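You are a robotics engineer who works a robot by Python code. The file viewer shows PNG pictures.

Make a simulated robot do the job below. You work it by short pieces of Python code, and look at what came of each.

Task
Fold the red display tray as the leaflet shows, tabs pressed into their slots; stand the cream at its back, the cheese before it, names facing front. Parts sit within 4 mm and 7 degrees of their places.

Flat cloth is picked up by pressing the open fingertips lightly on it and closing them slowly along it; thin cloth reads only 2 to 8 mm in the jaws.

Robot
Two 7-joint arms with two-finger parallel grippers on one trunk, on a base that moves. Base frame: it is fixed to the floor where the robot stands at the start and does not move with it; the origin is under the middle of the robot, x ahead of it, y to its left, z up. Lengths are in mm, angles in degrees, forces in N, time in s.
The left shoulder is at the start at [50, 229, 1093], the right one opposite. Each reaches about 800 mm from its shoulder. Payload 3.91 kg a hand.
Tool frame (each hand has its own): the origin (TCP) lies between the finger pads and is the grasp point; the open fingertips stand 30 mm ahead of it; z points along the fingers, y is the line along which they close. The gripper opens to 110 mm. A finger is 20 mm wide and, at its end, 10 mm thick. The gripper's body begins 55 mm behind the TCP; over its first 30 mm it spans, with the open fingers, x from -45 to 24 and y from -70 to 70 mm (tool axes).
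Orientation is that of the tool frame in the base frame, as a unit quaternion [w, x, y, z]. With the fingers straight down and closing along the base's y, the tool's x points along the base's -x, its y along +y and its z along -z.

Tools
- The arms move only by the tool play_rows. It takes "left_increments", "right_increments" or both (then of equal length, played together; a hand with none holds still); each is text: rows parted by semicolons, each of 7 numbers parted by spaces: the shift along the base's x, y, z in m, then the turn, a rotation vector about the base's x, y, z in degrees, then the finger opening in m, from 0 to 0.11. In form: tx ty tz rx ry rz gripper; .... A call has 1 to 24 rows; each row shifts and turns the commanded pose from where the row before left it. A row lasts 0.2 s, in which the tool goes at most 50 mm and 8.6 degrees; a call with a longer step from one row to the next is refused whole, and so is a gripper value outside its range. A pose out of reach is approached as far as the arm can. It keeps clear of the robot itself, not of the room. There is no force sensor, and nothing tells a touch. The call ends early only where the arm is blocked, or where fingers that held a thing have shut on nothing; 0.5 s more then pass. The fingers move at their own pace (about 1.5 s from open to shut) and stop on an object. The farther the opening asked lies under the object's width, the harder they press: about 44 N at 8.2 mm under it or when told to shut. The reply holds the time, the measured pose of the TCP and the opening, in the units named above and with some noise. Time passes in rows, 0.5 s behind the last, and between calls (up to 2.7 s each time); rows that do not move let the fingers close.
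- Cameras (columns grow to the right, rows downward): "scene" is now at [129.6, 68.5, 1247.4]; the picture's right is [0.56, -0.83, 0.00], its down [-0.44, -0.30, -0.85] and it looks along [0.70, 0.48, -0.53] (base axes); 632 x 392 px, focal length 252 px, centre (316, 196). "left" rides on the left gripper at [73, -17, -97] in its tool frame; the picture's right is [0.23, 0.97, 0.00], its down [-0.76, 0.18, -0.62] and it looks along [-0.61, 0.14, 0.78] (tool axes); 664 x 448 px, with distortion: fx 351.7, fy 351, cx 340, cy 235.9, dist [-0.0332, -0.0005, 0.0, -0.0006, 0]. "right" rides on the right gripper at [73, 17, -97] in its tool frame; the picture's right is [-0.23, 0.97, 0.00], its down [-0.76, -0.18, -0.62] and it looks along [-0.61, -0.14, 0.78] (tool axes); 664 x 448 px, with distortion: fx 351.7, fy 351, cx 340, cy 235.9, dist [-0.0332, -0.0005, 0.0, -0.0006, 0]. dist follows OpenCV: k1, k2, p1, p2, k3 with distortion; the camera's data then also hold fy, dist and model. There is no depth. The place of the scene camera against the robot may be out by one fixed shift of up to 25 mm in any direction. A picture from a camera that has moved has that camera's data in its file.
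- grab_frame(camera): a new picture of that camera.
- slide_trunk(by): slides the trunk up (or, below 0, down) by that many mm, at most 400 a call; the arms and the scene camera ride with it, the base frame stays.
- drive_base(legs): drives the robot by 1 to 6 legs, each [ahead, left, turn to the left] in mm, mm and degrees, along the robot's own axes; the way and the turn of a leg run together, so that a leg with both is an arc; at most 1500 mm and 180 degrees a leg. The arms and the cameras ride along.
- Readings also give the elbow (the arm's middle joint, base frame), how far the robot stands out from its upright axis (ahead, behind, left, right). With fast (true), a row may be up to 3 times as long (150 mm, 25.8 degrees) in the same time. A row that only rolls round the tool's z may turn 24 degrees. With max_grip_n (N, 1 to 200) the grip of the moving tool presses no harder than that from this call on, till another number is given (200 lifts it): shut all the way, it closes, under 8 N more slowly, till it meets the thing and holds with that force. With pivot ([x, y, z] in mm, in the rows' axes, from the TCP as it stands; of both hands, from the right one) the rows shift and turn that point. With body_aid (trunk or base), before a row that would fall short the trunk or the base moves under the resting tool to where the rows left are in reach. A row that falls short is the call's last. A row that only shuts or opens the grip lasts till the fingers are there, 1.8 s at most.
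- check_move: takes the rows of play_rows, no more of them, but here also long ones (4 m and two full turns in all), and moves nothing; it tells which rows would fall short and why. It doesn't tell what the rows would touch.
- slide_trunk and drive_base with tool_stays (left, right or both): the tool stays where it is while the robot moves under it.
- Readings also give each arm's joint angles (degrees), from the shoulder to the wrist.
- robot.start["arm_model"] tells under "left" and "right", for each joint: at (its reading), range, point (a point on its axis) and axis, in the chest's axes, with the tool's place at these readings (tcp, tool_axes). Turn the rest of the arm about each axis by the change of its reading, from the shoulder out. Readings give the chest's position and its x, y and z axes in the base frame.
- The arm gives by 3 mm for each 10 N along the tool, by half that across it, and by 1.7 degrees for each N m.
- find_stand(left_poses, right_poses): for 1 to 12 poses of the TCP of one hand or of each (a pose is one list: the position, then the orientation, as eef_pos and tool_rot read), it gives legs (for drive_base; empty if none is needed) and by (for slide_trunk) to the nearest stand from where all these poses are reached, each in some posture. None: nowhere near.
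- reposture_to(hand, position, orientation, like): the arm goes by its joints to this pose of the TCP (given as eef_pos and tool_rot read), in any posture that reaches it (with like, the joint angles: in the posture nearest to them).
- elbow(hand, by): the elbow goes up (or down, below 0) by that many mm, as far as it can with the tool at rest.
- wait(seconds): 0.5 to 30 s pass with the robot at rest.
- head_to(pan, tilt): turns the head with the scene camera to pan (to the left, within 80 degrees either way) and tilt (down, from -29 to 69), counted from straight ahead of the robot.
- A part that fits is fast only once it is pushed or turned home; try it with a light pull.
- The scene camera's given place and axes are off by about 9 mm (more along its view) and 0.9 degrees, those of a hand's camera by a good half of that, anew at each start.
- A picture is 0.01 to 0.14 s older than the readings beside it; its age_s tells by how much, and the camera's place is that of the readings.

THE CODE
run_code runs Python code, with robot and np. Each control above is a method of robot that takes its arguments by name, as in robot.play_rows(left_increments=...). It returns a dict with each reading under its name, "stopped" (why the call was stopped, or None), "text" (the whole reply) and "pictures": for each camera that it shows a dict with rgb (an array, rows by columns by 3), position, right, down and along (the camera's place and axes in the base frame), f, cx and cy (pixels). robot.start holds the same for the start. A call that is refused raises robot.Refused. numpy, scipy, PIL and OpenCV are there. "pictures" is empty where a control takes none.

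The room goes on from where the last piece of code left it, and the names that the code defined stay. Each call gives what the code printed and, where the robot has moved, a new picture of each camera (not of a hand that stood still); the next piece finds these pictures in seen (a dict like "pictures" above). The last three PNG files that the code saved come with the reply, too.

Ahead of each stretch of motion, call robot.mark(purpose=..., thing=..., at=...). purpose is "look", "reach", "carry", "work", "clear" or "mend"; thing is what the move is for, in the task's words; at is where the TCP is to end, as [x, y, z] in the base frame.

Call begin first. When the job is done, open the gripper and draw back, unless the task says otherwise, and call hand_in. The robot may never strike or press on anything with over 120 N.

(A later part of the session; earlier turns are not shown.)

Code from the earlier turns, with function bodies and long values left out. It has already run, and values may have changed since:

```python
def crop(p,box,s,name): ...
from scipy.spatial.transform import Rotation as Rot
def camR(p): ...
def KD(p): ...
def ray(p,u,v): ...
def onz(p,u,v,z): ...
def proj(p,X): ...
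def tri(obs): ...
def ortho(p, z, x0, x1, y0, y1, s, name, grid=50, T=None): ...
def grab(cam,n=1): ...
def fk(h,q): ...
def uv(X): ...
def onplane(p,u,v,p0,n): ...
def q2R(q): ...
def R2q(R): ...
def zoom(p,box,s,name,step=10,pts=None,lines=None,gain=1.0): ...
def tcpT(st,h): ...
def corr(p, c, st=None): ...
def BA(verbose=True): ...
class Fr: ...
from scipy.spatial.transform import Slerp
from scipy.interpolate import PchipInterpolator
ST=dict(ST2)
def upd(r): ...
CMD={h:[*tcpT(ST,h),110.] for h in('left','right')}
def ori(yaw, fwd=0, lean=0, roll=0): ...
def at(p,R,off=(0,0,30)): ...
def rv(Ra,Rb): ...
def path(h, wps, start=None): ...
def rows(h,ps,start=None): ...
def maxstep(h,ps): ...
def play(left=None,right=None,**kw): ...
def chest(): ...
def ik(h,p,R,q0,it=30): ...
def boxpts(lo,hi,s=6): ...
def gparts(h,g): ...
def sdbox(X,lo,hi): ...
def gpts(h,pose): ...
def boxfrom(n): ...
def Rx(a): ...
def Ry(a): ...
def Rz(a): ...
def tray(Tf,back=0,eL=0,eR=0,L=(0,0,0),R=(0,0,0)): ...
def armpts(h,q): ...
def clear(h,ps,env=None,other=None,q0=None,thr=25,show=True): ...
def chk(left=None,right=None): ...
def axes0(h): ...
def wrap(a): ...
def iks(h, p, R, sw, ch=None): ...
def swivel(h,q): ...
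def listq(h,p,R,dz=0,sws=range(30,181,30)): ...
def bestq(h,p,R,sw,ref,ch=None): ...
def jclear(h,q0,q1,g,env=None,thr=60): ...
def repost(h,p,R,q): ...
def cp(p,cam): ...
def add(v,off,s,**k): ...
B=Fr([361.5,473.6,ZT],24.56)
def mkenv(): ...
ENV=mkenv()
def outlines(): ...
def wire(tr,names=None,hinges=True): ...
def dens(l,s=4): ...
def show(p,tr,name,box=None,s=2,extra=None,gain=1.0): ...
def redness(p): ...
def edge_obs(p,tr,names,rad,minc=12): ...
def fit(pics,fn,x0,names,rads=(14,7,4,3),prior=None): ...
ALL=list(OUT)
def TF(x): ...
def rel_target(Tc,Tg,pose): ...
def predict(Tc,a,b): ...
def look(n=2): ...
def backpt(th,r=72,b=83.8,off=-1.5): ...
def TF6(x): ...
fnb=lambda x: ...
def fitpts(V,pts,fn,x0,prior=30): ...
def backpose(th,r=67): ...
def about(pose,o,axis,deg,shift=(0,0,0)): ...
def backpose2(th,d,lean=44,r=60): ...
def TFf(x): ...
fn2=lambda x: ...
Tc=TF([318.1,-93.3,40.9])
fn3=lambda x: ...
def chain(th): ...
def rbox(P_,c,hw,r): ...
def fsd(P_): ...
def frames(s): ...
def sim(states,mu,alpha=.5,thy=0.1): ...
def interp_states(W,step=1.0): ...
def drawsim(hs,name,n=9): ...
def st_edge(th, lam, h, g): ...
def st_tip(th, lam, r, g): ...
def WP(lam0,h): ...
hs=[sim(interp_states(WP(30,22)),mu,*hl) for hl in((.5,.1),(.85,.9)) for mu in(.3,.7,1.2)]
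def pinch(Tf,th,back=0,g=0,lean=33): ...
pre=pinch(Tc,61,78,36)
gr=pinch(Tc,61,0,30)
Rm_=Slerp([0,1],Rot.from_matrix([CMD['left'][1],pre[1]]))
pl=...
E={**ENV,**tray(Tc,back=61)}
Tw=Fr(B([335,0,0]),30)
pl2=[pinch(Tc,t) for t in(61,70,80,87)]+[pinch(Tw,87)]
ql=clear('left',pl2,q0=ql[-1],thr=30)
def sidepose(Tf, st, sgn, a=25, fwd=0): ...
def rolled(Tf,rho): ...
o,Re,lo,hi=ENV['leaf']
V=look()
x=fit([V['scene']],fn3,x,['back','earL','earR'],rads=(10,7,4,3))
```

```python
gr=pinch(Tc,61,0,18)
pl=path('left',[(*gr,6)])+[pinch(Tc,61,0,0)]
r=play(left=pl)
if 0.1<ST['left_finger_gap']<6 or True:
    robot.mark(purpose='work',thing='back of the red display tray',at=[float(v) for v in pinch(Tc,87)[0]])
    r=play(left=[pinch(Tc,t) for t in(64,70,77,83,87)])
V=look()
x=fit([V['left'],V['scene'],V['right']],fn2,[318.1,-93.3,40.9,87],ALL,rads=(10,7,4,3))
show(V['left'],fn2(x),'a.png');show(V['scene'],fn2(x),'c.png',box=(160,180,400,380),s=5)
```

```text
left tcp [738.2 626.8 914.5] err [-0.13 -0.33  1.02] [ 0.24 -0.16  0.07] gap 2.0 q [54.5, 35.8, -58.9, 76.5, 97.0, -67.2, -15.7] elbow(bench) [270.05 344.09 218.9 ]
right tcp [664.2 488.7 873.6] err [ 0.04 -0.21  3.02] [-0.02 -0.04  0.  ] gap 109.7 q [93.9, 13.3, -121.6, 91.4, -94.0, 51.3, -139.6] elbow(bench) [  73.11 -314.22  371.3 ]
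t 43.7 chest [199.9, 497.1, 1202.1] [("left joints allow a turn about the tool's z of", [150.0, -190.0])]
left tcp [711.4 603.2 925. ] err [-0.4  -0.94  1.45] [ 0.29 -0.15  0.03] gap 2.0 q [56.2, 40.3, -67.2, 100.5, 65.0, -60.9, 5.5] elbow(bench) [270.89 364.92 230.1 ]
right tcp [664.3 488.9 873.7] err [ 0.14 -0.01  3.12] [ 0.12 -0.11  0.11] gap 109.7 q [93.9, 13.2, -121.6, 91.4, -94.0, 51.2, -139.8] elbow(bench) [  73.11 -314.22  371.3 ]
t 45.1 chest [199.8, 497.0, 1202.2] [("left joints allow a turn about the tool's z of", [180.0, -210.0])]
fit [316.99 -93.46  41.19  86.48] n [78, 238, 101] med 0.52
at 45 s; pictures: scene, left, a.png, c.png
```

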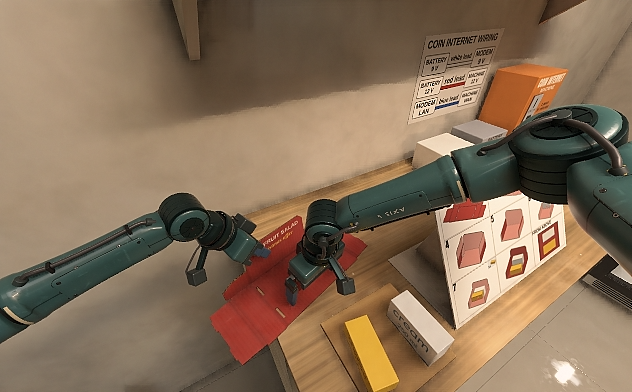

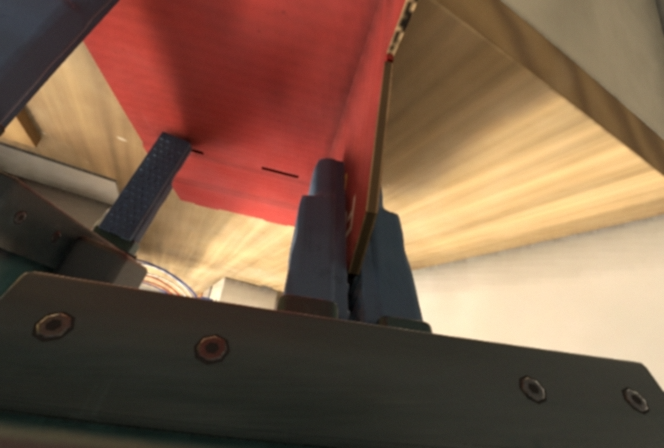

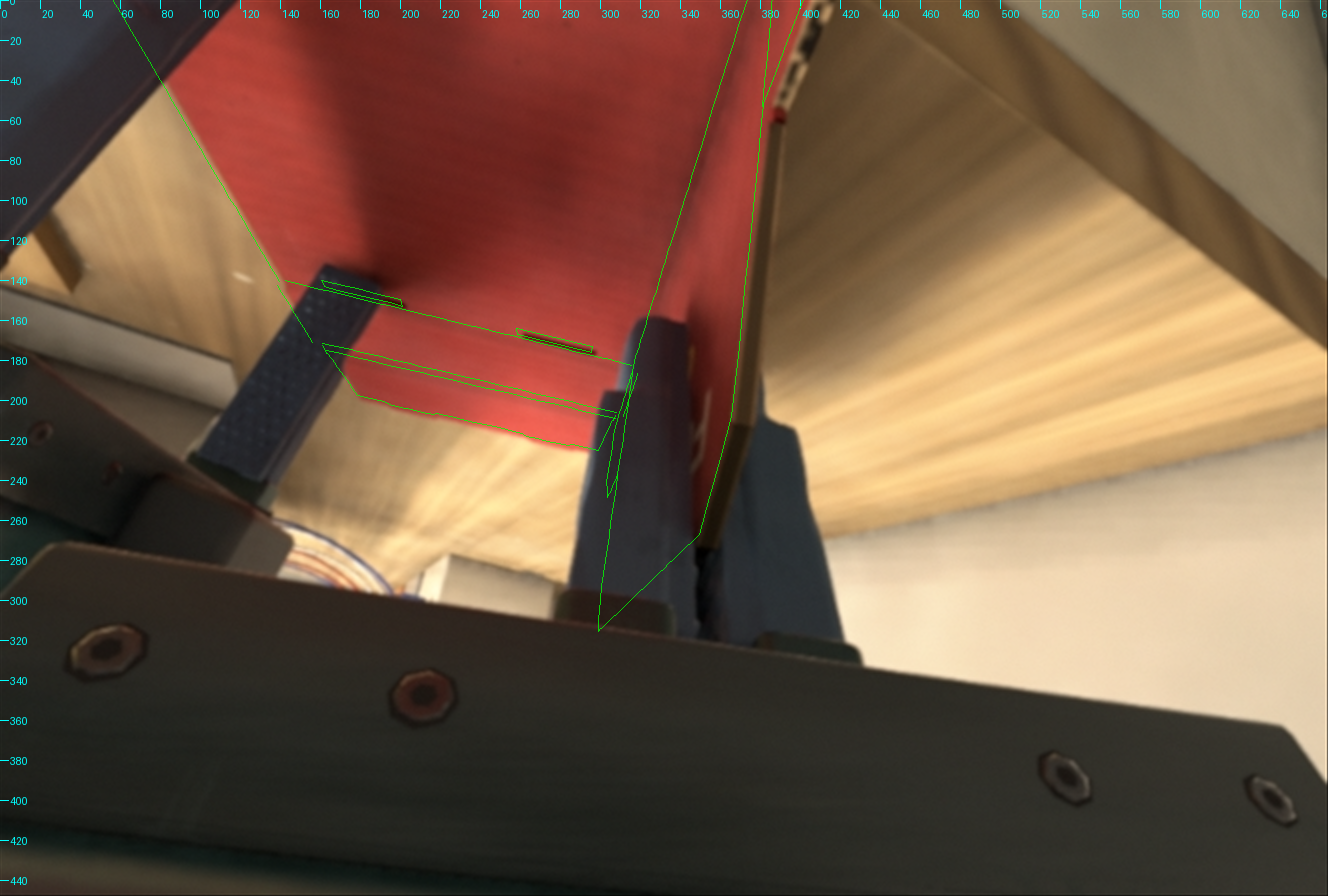

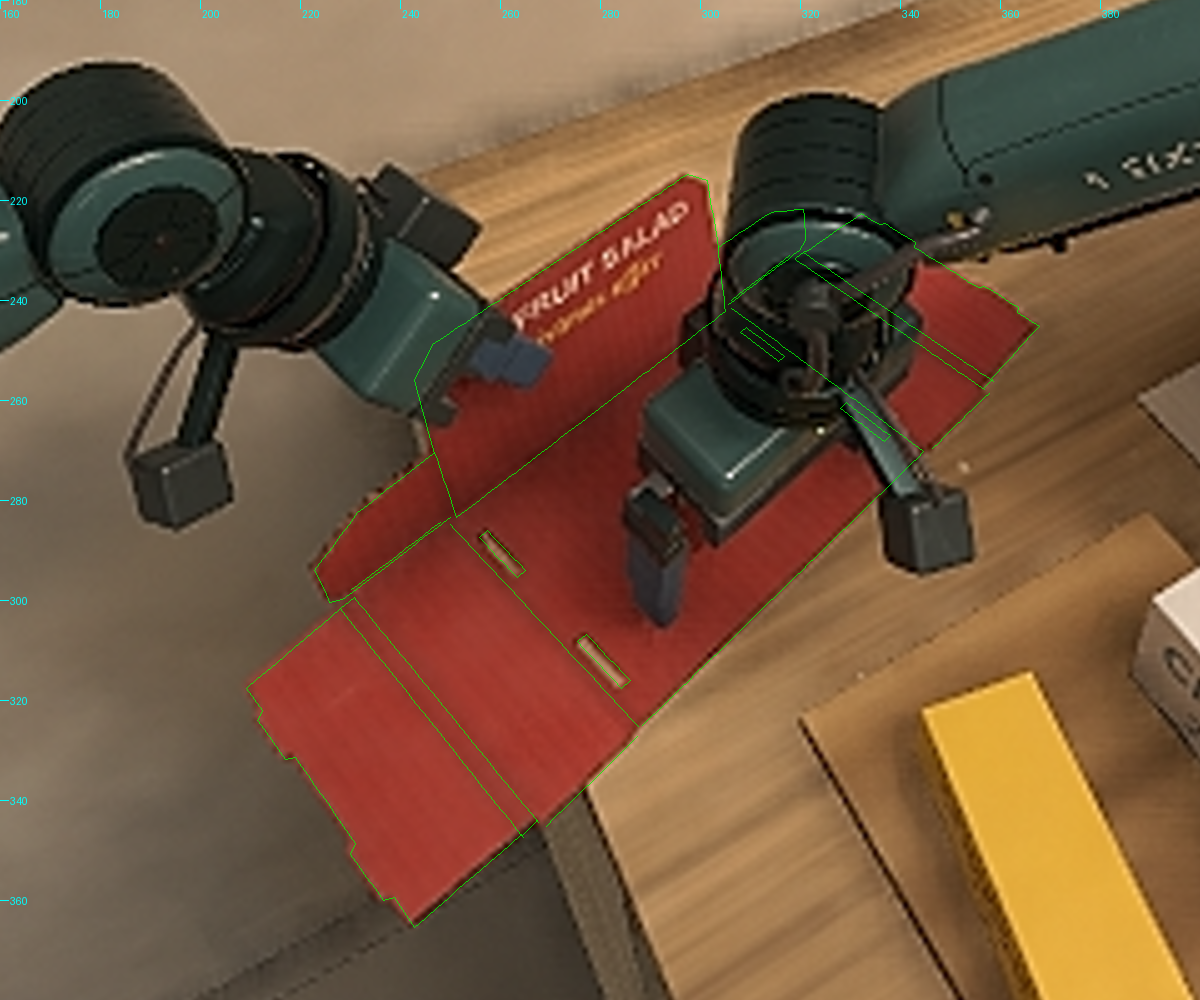

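```python
Tw=Fr(B([298,5,0]),27)
def up(p,dz): return [p[0]+[0,0,dz],p[1],p[2]]
def earpose(Tf,phi,sgn,roll,z=23,rad=44,off=12,fwd=None,lean=10,th=87,g=0):
    f=np.radians(phi); d=np.array([-np.sin(f),sgn*np.cos(f),0]); n=np.array([np.cos(f),sgn*np.sin(f),0])
    p=np.array([67,sgn*85.5,1.5])+Ry(90-th)@(d*rad+n*off+[0,0,z-1.5])
    R=Tf.R@ori(0,fwd=np.interp(phi,[0,160],[0,10]) if fwd is None else fwd,lean=sgn*lean,roll=roll); return [at(Tf(p),R),R,g]
e0=earpose(Tw,-12,-1,5); 
Rmid=Slerp([0,1],Rot.from_matrix([CMD['right'][1],e0[1]]))
pr=path('right',[(CMD['right'][0]+[0,-3,22],CMD['right'][1],100,2),(at(Tw([35,-128,62]),Rmid(.7).as_matrix()),Rmid(.7).as_matrix(),0,6),(e0[0]+[0,0,36],e0[1],0,3),(e0[0],e0[1],0,3)])
pl=[CMD['left']]*2+path('left',[(*up(pinch(Tw,87),1.0),8)])
def trayat(pose,th=87):
    p0=pinch(Fr([0,0,0],0),th); F=Fr([0,0,0],0); F.R=pose[1]@p0[1].T; F.o=pose[0]-F.R@p0[0]; F.ang=np.degrees(np.arctan2(F.R[1,0],F.R[0,0])); return F
qr=clear('right',pr,env={**ENV,'dyn':lambda i:tray(trayat(pl[min(i,len(pl)-1)]),back=87)},other=pl,thr=30); clear('left',pl,other=pr); chk(pl,pr)
phis=np.arange(-4,165,8); pe=[earpose(Tw,f,-1,f+15) for f in phis]
_c=CMD['right']; CMD['right']=e0
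qe=clear('right',pe,env={**ENV,'dyn':lambda i:tray(Tw,back=87,eR=max(phis[i],0))},other=pl[-1:],q0=qr[-1],thr=30); CMD['right']=_c
print(np.round(qe[::4]))
```

```text
right steps [23.9  2.7] ikerr 0.2 q end [  83.65   -4.98 -110.06   36.94  -67.76   71.02 -163.21] 
  near: {('finger', 'bench'): (10.2, 0), ('finger', 'base'): (7.2, 0), ('finger', 'sideR'): (18.7, 13), ('body', 'other_body'): (12.3, 2), ('body2', 'other_body'): (13.4, 2), ('wrist', 'other_body'): (28.2, 0), ('finger', 'back'): (27.9, 8), ('finger', 'earR'): (7.1, 13), ('body', 'back'): (9.0, 13), ('finger', 'spineR'): (21.2, 13), ('finger', 'innerR'): (24.4, 13)}
left steps [12.9  1.7] ikerr 0.3 q end [ 53.1   54.5  -64.37 104.35  83.26 -59.51 -21.58] 
  near: {('body', 'other_body'): (12.3, 2)}
every row is in reach
every row is in reach
right steps [6.6 8. ] ikerr 0.3 q end [ 101.67   -5.06 -133.19   73.98  -58.92   39.05   36.45] 
  near: {('finger', 'bench'): (20.1, 0), ('finger', 'earR'): (-1.5, 5), ('finger', 'sideR'): (18.0, 0), ('finger', 'spineR'): (17.9, 3), ('finger', 'innerR'): (18.1, 4), ('body', 'back'): (10.7, 0), ('finger', 'base'): (17.8, 21), ('finger', 'back'): (12.2, 21), ('cam', 'back'): (29.3, 21)}
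[[  84.   -3. -111.   41.  -68.   70. -156.]
 [  89.    4. -115.   57.  -68.   63. -116.]
 [  93.    7. -119.   69.  -68.   56.  -77.]
 [  97.    6. -124.   76.  -68.   49.  -39.]
 [ 100.    2. -129.   78.  -65.   44.   -3.]
 [ 102.   -4. -132.   75.  -61.   39.   29.]]
at 45 s; pictures: scene
```

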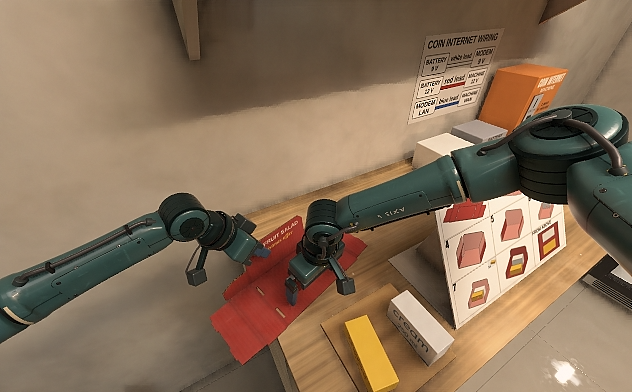

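```python
e0=earpose(Tw,-14,-1,18,off=13)
Rmid=Slerp([0,1],Rot.from_matrix([CMD['right'][1],e0[1]]))
pr=path('right',[(CMD['right'][0]+[0,0,8],CMD['right'][1],110,1),(CMD['right'][0]+Tc.R@[-3,-8,24],CMD['right'][1],95,1),(at(Tw([35,-128,62]),Rmid(.7).as_matrix()),Rmid(.7).as_matrix(),0,6),(e0[0]+[0,0,36],e0[1],0,3),(e0[0],e0[1],0,3)])
pl=[CMD['left']]*2+path('left',[(*up(pinch(Tw,87),1.0),8)])
qr=clear('right',pr,env={**ENV,'dyn':lambda i:tray(trayat(pl[min(i,len(pl)-1)]),back=87)},other=pl,thr=18)
robot.mark(purpose='reach',thing='right ear of the red display tray',at=[float(v) for v in e0[0]])
r=play(left=pl,right=pr)
V=look()
x=fit([V['left'],V['scene'],V['right']],fn2,[298,5,27,87],ALL,rads=(10,7,4,3))
show(V['right'],fn2(x),'a.png');show(V['scene'],fn2(x),'c.png',box=(120,180,380,380),s=5)
```

```text
right steps [24.9  4. ] ikerr 0.2 q end [  83.55   -5.96 -110.61   35.2   -66.91   71.2  -151.02] 
  near: {('finger', 'bench'): (6.3, 0), ('finger', 'base'): (3.3, 0), ('finger', 'sideR'): (16.8, 0), ('body2', 'other_body'): (14.3, 2), ('body', 'other_body'): (9.6, 2), ('finger', 'earR'): (6.8, 13), ('body', 'back'): (12.7, 13)}
left tcp [673.1 676.5 925.3] err [ 1.1  -0.93  0.75] [-0.22  0.04  0.27] gap 2.0 q [53.6, 54.4, -65.4, 104.6, 83.2, -58.8, -20.8] elbow(bench) [247.01 432.24 253.4 ]
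right tcp [769.4 526.3 892.5] err [-1.59 -1.12  0.2 ] [-0.06  0.07 -0.01] gap 0.0 q [83.5, -4.8, -109.4, 37.4, -68.6, 71.2, -149.7] elbow(bench) [ 113.18 -222.69  318.3 ]
t 48.5 chest [200.3, 497.2, 1202.5] [("left joints allow a turn about the tool's z of", [150.0, -190.0]), ("right joints allow a turn about the tool's z of", [330.0, -20.0])]
fit [298.32   3.73  27.53  87.03] n [98, 316, 57] med 0.33
at 49 s; pictures: scene, right, left, a.png, c.png
```

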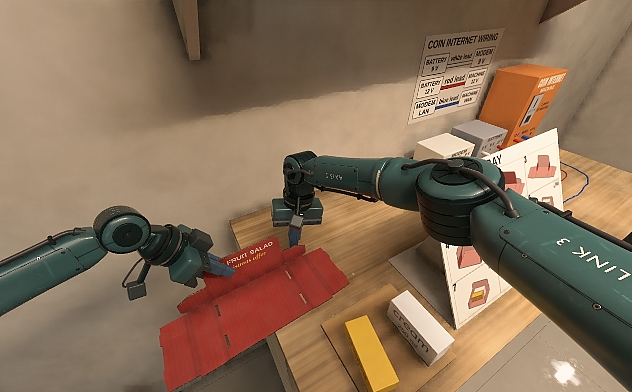

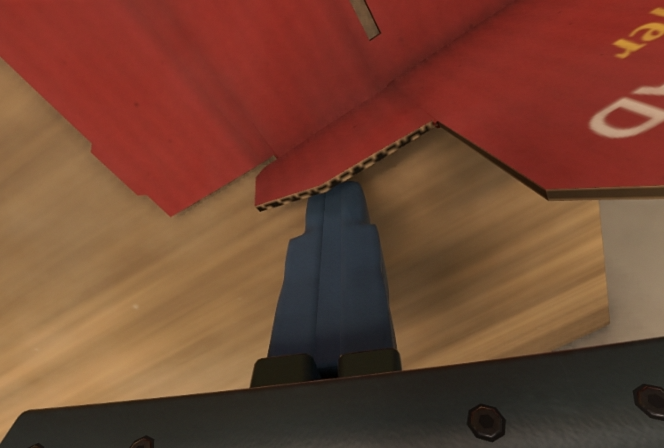

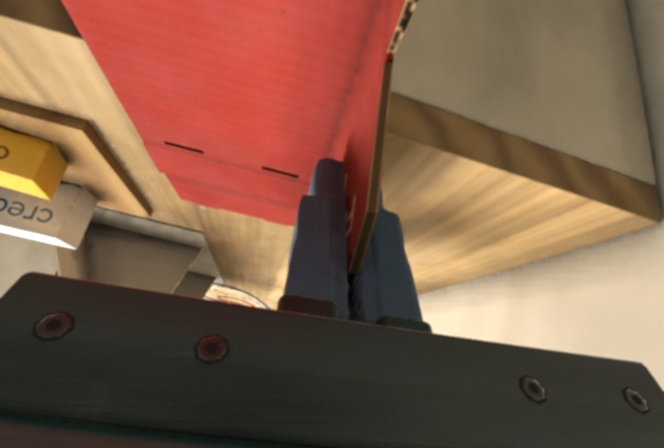

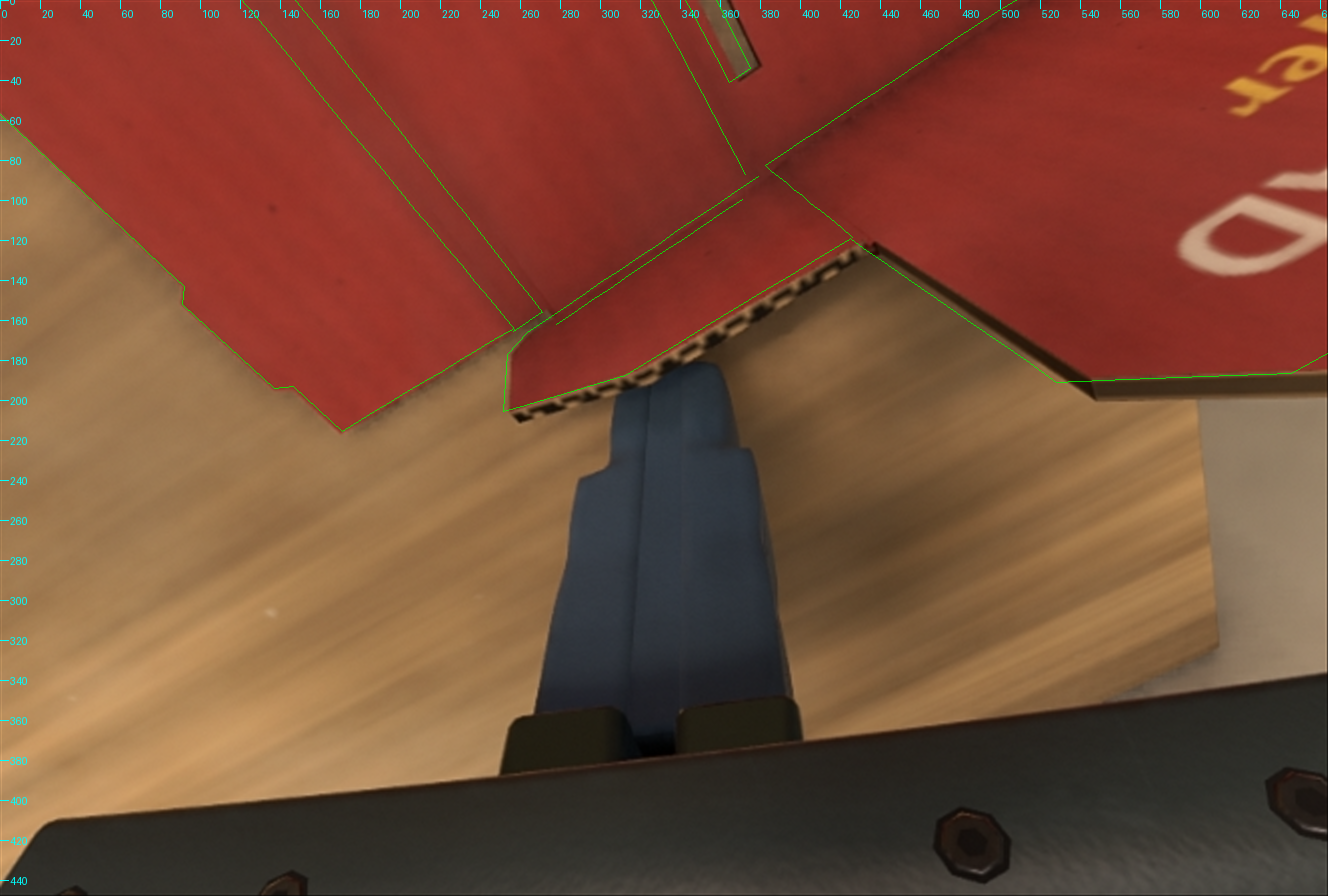

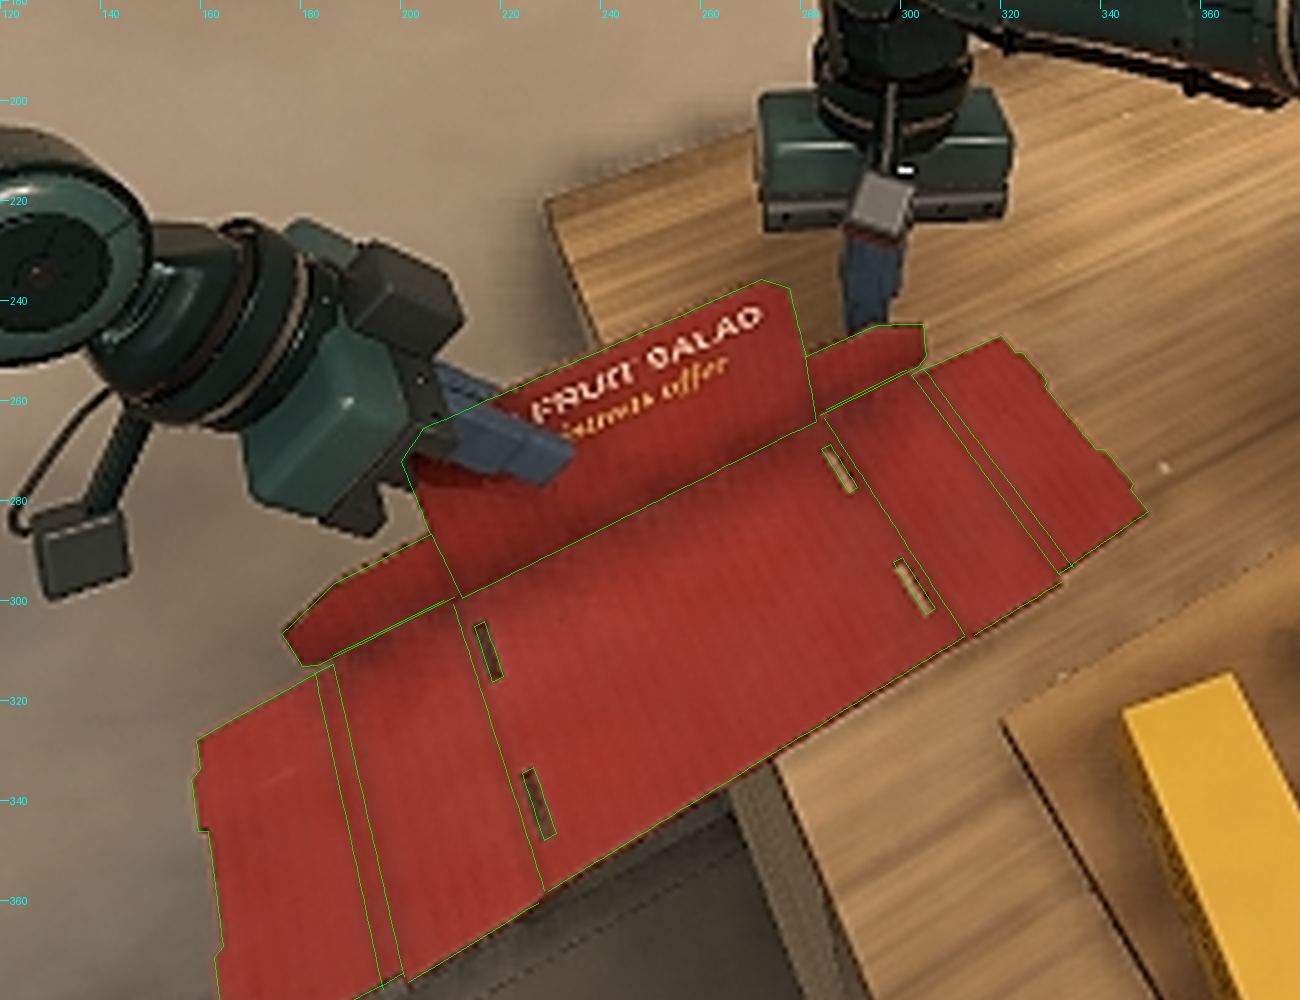

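```python
Tm=Fr(B([298.3,4.3,0.7]),27.5)   # measured tray frame while the left hand is commanded to Tw
def er(f): return earpose(Tm,f,-1,f+np.interp(f,[-14,60,165],[32,20,15]),off=np.interp(f,[0,60],[13,12]))
pe=[er(f) for f in np.linspace(-5,125,16)]
robot.mark(purpose='work',thing='right ear of the red display tray',at=[float(v) for v in er(165)[0]])
r=play(right=pe)
V=look()
fe=lambda x:tray(Tm,back=x[0],eR=x[1])
show(V['right'],fe([87,125]),'a.png');show(V['left'],fe([87,125]),'b.png');show(V['scene'],fe([87,125]),'c.png',box=(120,180,380,380),s=5)
```

```text
left tcp [672.3 677.  925.2] err [ 0.3  -0.43  0.65] [-0.05  0.15 -0.11] gap 2.0 q [53.7, 54.4, -65.4, 104.6, 83.3, -59.1, -21.1] elbow(bench) [248.43 431.26 252.8 ]
right tcp [684.2 544.  895.7] err [-0.36 -0.53 -0.49] [-0.12  0.17 -0.3 ] gap 0.0 q [99.7, 2.1, -128.3, 78.4, -66.0, 43.8, 0.2] elbow(bench) [ 102.55 -262.8   399.6 ]
t 52.2 chest [200.3, 497.3, 1202.7] [("right joints allow a turn about the tool's z of", [190.0, -170.0])]
at 52 s; pictures: scene, right, a.png, b.png, c.png
```

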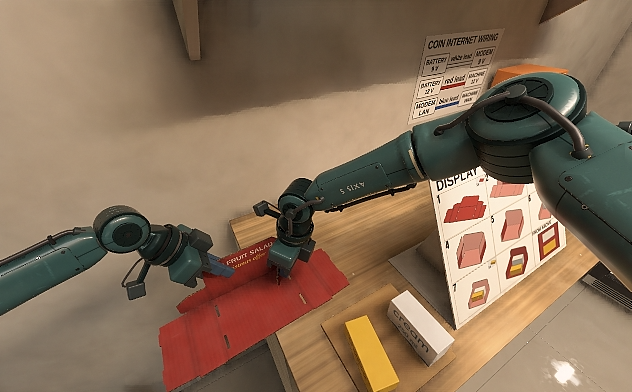

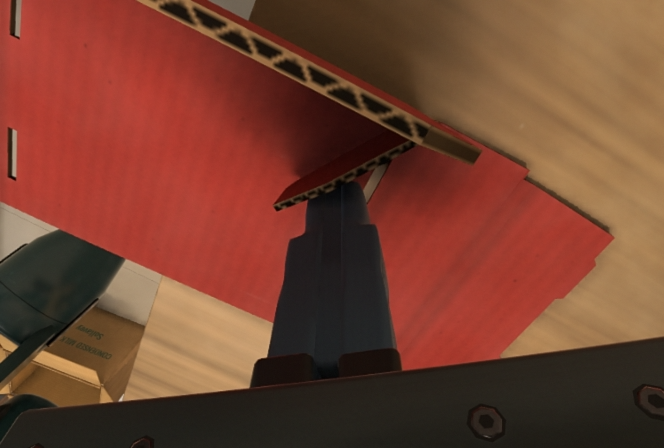

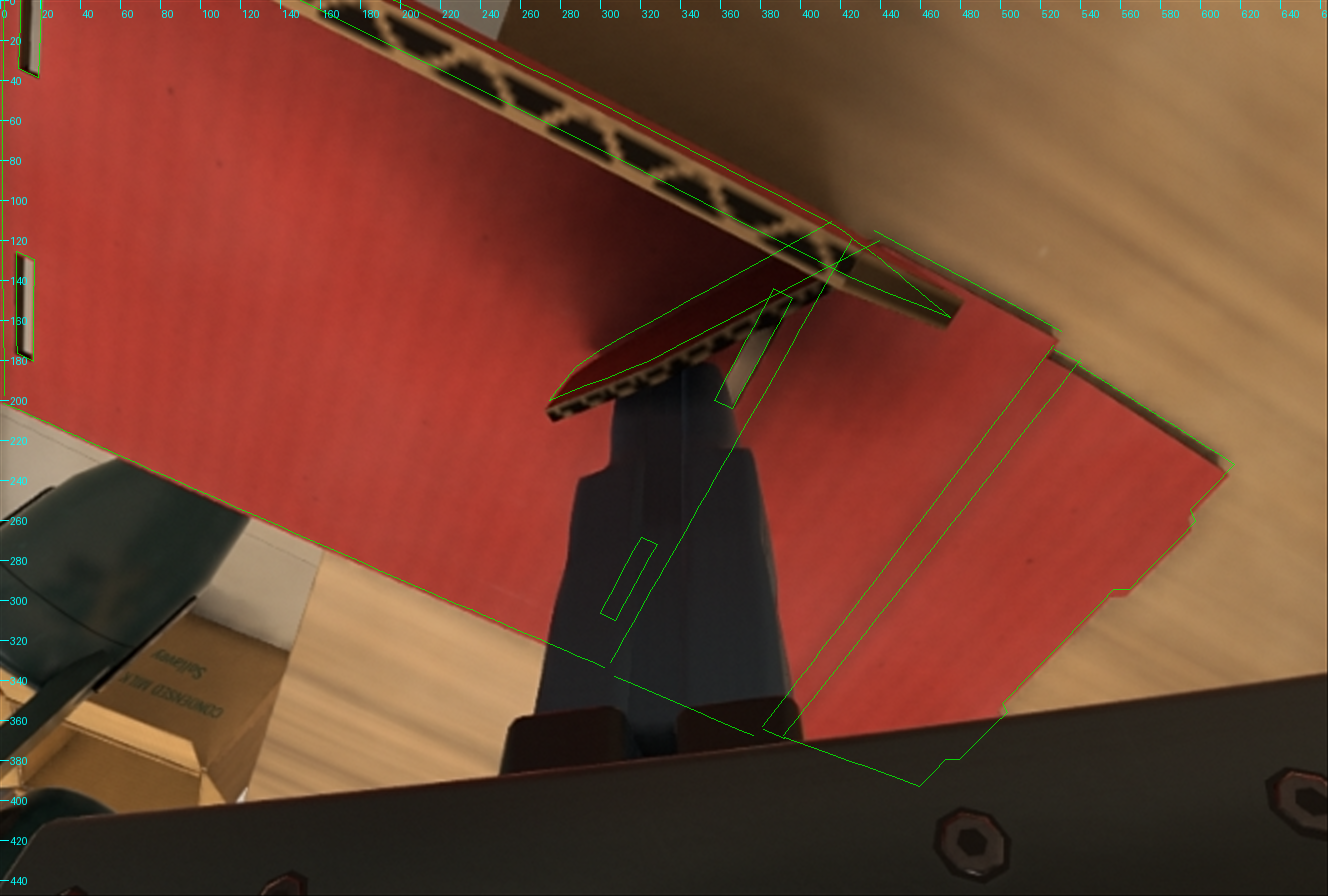

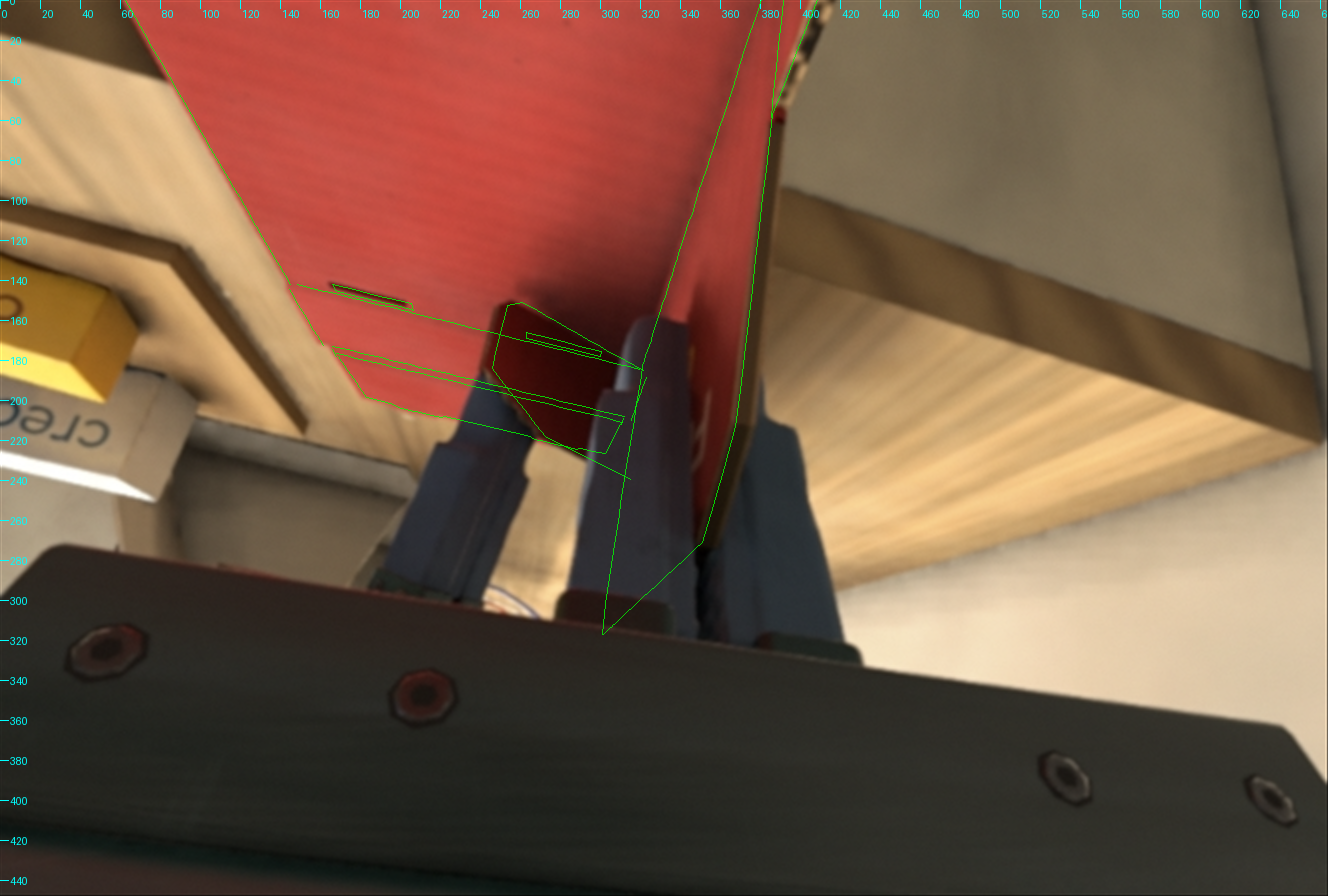

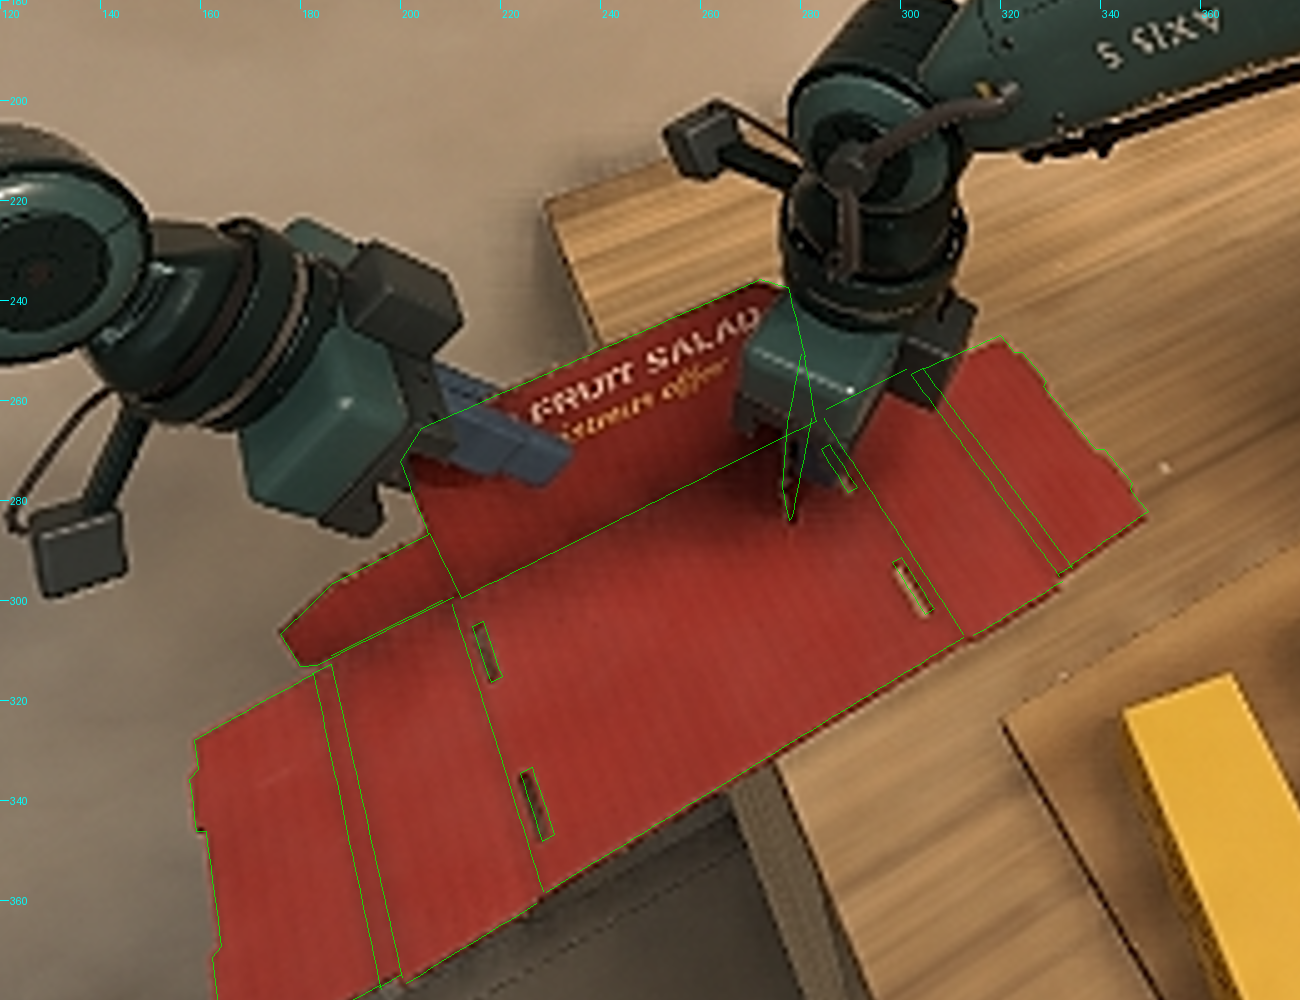

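```python
def dev(h): t,R=tcpT(ST,h); return np.linalg.norm(t-CMD[h][0]),np.linalg.norm(rv(CMD[h][1],R))
r=play(right=[er(f) for f in(133,141,148)])
ok=max(dev('left')[0],dev('right')[0])<2.8
if ok:
    r=play(right=[er(f) for f in(155,161,164)])
    V=look(); show(V['right'],fe([87,163]),'b.png')
    pr=[earpose(Tm,f,-1,180,off=13,fwd=np.interp(f,[60,160],[5,10])) for f in(155,140,122,104,86,68,52)]
    r=play(right=pr)
V=look()
show(V['right'],fe([87,90]),'a.png');show(V['scene'],fe([87,90]),'c.png',box=(120,180,380,380),s=5)
```

```text
left tcp [672.4 676.9 925.4] err [ 0.4  -0.53  0.85] [-0.04  0.02  0.03] gap 2.0 q [53.7, 54.5, -65.4, 104.6, 83.2, -59.0, -21.1] elbow(bench) [248.43 431.26 252.8 ]
right tcp [684.8 561.4 895.7] err [-0.27 -0.94  0.12] [-0.14  0.25 -0.11] gap 0.0 q [99.4, -0.2, -128.0, 77.0, -67.0, 43.0, 24.1] elbow(bench) [ 106.51 -246.91  400.9 ]
t 53.4 chest [200.7, 499.5, 1202.7] [("right joints allow a turn about the tool's z of", [160.0, -200.0])]
left tcp [672.4 676.9 925.2] err [ 0.4  -0.53  0.65] [ 0.05 -0.04  0.06] gap 2.0 q [53.7, 54.4, -65.4, 104.6, 83.1, -59.0, -21.0] elbow(bench) [248.43 431.26 252.8 ]
right tcp [689.6 573.9 893.9] err [-0.12  0.07 -1.1 ] [-0.18  0.02  0.04] gap 0.0 q [99.5, -2.5, -129.3, 74.7, -65.1, 41.7, 38.4] elbow(bench) [ 109.54 -236.2   402.  ]
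t 54.2 chest [200.7, 499.6, 1202.7] [("right joints allow a turn about the tool's z of", [150.0, -210.0])]
left tcp [672.3 676.8 925.2] err [ 0.3  -0.63  0.65] [-0.05  0.15 -0.11] gap 2.0 q [53.7, 54.4, -65.4, 104.5, 83.3, -59.1, -21.1] elbow(bench) [248.43 431.26 252.8 ]
right tcp [724.9 505.7 895.9] err [ 0.28 -0.19  0.4 ] [-0.06  0.28  0.03] gap 0.0 q [96.4, 5.5, -126.6, 68.8, -60.2, 51.1, 24.2] elbow(bench) [  94.59 -275.88  384.7 ]
t 56.1 chest [200.8, 499.5, 1202.7] [("right joints allow a turn about the tool's z of", [160.0, -200.0])]
at 56 s; pictures: scene, right, b.png, a.png, c.png
```

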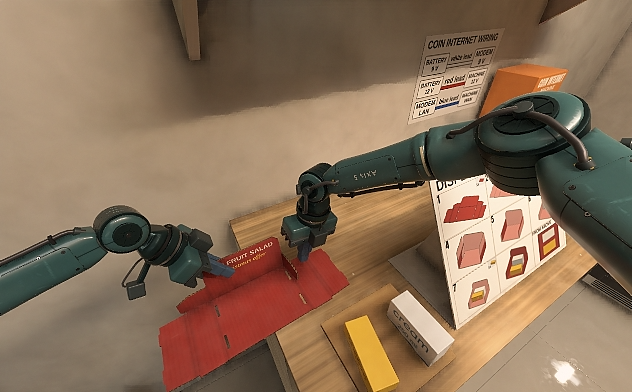

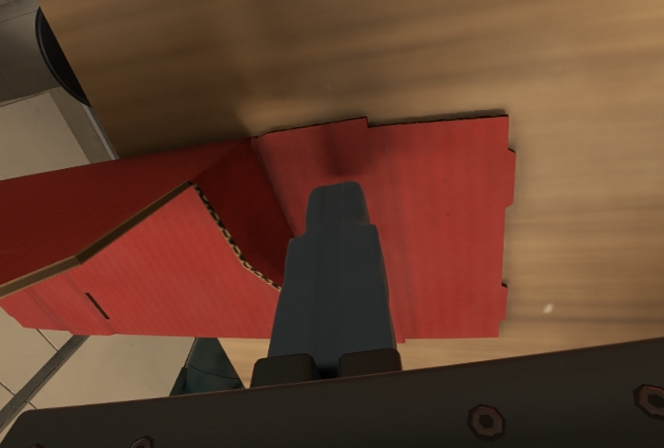

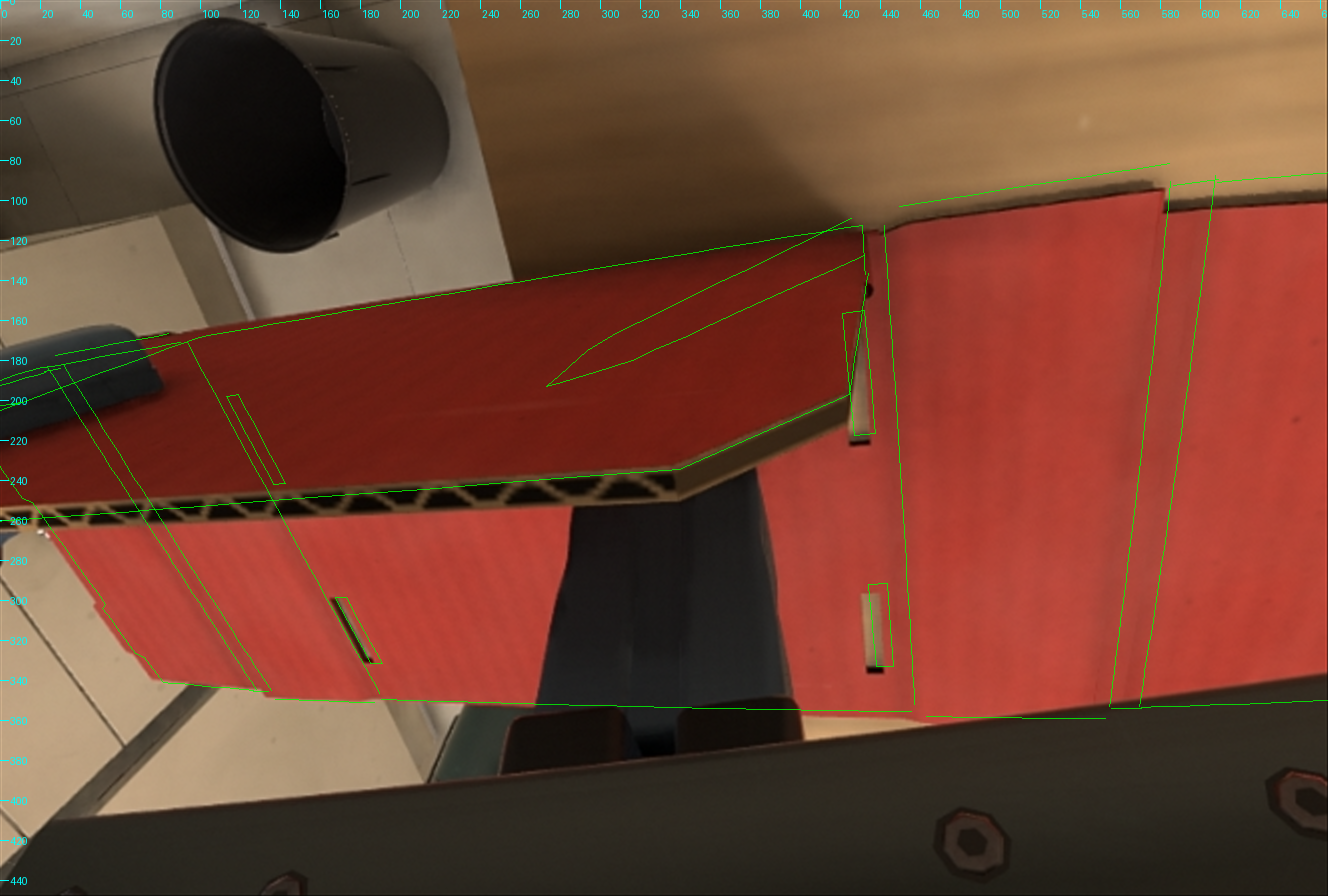

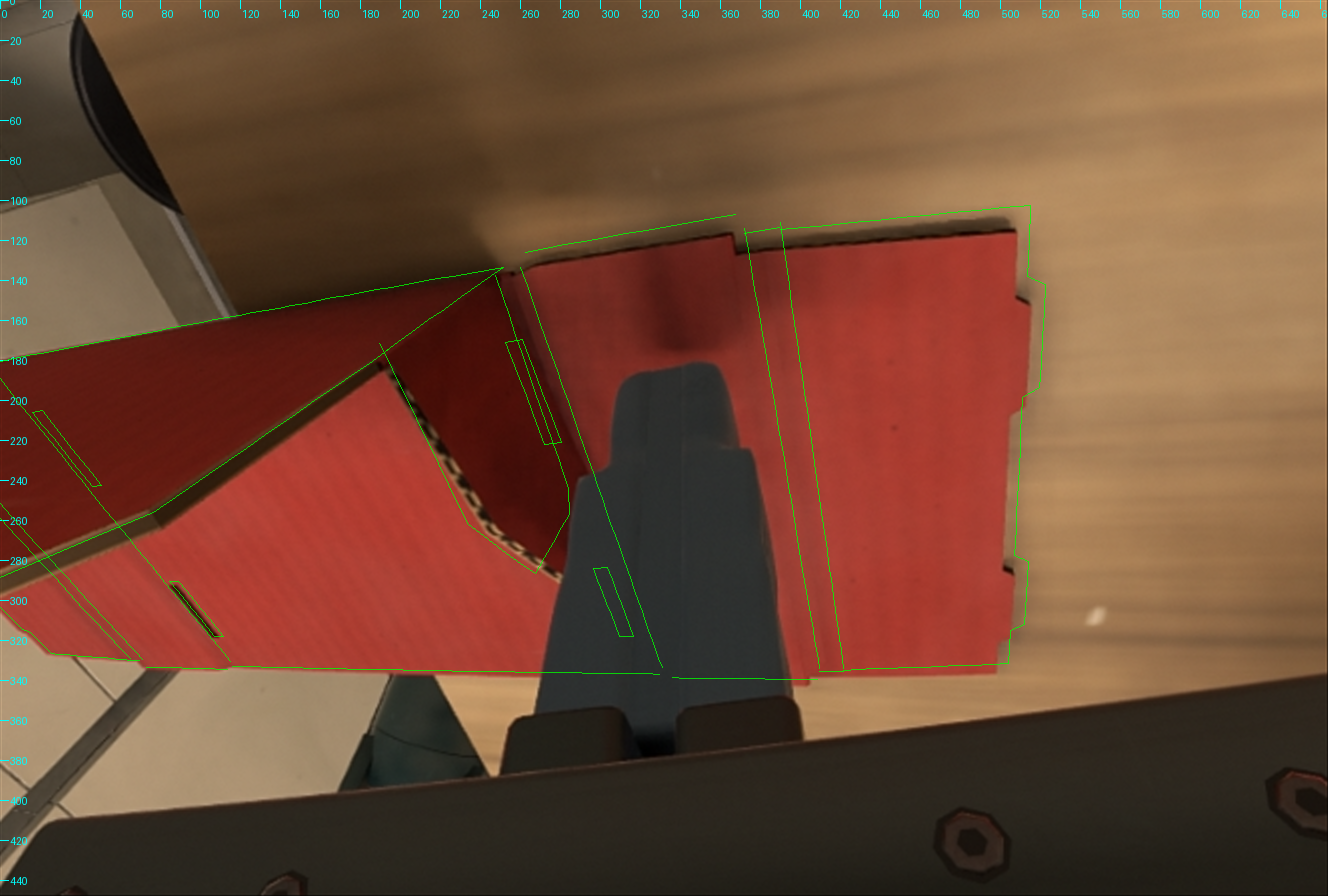

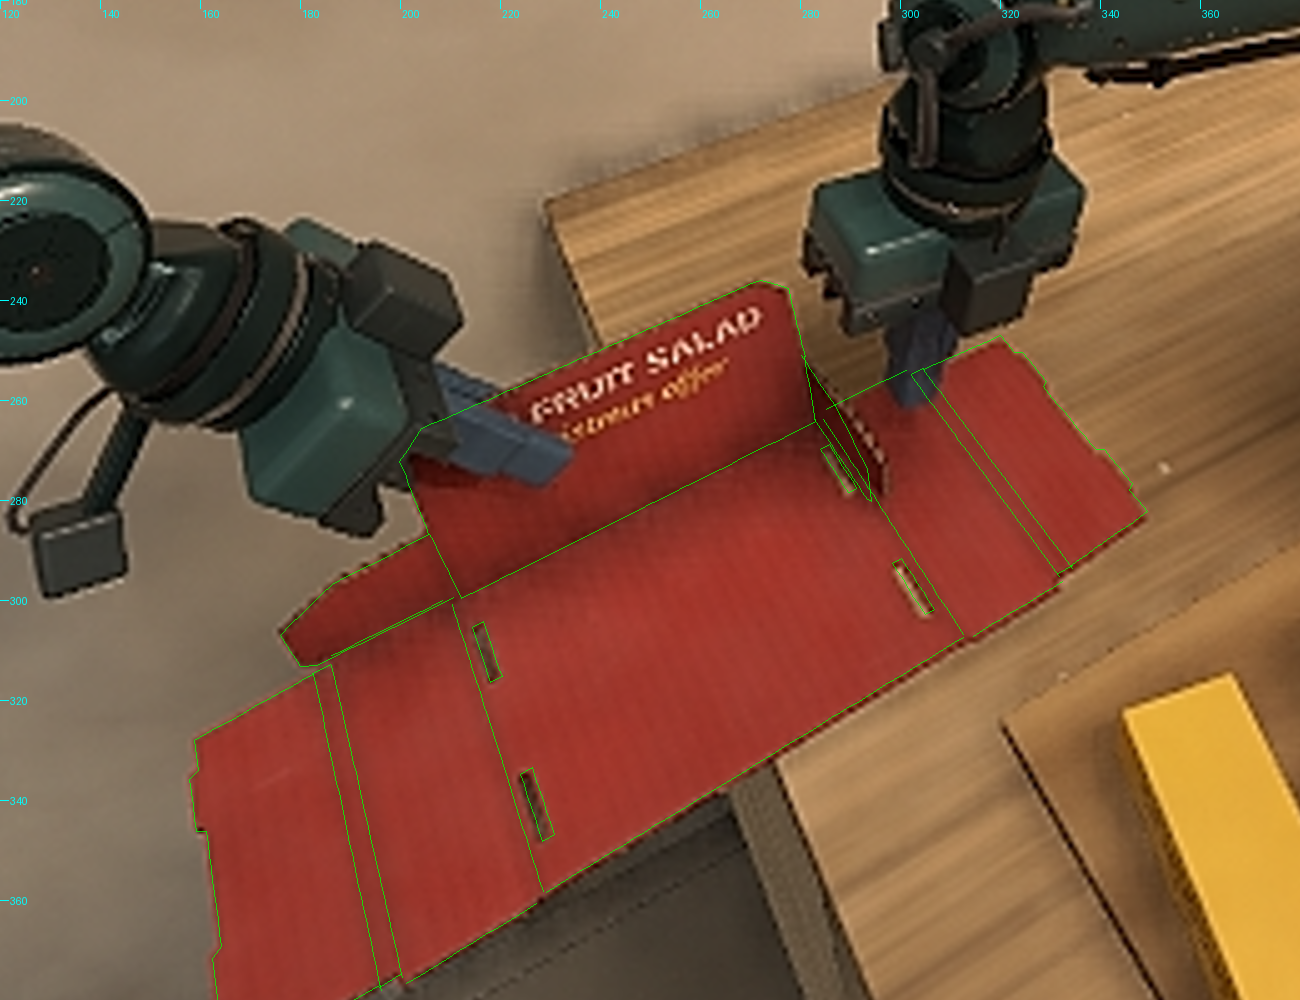

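```python
KEEP=[(V,dict(ST))]
fn4=lambda x:tray(TF(x),back=87,eR=x[4])
xr=fit([V['right']],fn4,[296,6,27.3,.7,83],['base','sideR','spineR','innerR','innerL','sideL'],rads=(10,7,4,3))
xs=fit([V['scene']],fn4,[298,4,27.3,.7,83],ALL,rads=(10,7,4,3))
xl=fit([V['left']],fn4,[298,4,27.3,.7,83],ALL,rads=(7,4,3),prior=[3,3,1,1,10])
def Tat(vc,rho,meas=True):
    F=Fr(B([297.5,vc-0.2,0.6]),27.3) if meas else Fr(B([298,vc,0.8]),27)
    return rolled(F,rho)
def sidepose(Tf,st,sgn,a=25,fwd=0,flip=False):
    s,z,lam,g=st; R=Tf.R@ori(0,fwd=fwd,lean=sgn*lam); p=at(Tf([a,sgn*s,z]),R,(0,-sgn*g/2,30))
    return [p,R@Rz(180) if flip else R,g]
def sched(W):
    # W: rows of (values..., n rows to get there); first row is the start
    t=np.cumsum([w[-1] for w in W]); return PchipInterpolator(t,np.array([w[:-1] for w in W],float))(np.arange(t[0]+1,t[-1]+1))
now=Tat(5,0).inv(CMD['right'][0]+CMD['right'][1][:,2]*30); print(now)
w=[st_edge((0,0,0),37,32,0),st_edge((8,4.5,4),37,32,0),st_edge((17,9,8),37,32,0),st_edge((26,14,12),32,32,0),st_edge((38,17,14),20,32,0)]
VC=38
# s,z,lean,gap, a,fwd, vc,rho,back, rows
W1=[(-now[1],now[2],10,0, now[0],5, 5,0,87, 0),(200,22,15,0, 36,3, 35,0,87, 5),(212,14,17,0, 35,3, VC,1,87, 2),(209,-10,26,0, 35,3, VC,10,87, 3),(w[0][0]+2,w[0][1]-2,37,0, 35,3, VC,19,87, 4)]
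def both(Sx):
    return [pinch(Tat(v[6],v[7],False),v[8]) for v in Sx],[sidepose(Tat(v[6],v[7]),v[:4],-1,v[4],v[5],True) for v in Sx]
S1_=sched(W1); pl,pr=both(S1_)
qr=clear('right',pr,env={**ENV,'dyn':lambda i:tray(Tat(*S1_[i][6:8]),back=87,eR=83)},other=pl,thr=30); clear('left',pl,other=pr); chk(pl,pr)
W2=[W1[-1][:-1]+(0,),(*w[1],35,3,VC,15,86,4),(*w[2],35,3,VC,11,85,3),(*w[3],35,3,VC,6,84,3),(*w[4],35,3,VC,0,84,3)]
S2_=sched(W2); pl2,pr2=both(S2_); clear('right',pr2,other=pl2,q0=qr[-1],thr=40); print(np.array(w))
```

```text
fit [296.26   6.85  26.87   0.38  83.  ] n [131] med 0.22
fit [298.44   5.17  26.94  -1.13  89.15] n [316] med 0.21
fit [297.28   3.86  27.28   0.54  85.17] n [95] med 0.26
[  42.7  -123.23   24.47]
right steps [12.7  1.2] ikerr 0.3 q end [  90.82   11.65 -121.51   62.4   -53.95   56.12   10.68] 
  near: {('finger', 'bench'): (11.9, 13), ('finger', 'sideR'): (21.4, 0), ('finger', 'spineR'): (20.0, 0), ('finger', 'innerR'): (3.8, 13), ('body', 'back'): (22.4, 0), ('arm', 'leaf'): (-12.8, 7)}
left steps [8.7 3.6] ikerr 0.1 q end [ 34.83  65.25 -57.55 101.51 111.45 -38.63 -57.26] 
  near: {}
every row is in reach
every row is in reach
right steps [38.4  9.3] ikerr 0.3 q end [  94.59   10.86 -120.35   68.11  -53.15   54.8    15.83] 
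  near: {('finger', 'bench'): (14.4, 0), ('arm', 'leaf'): (-11.7, 6)}
[[185.64 -33.32  37.     0.  ]
 [183.04 -11.47  37.     0.  ]
 [174.65  10.69  37.     0.  ]
 [163.81  29.69  32.     0.  ]
 [152.21  46.5   20.     0.  ]]
at 56 s; pictures: scene
```

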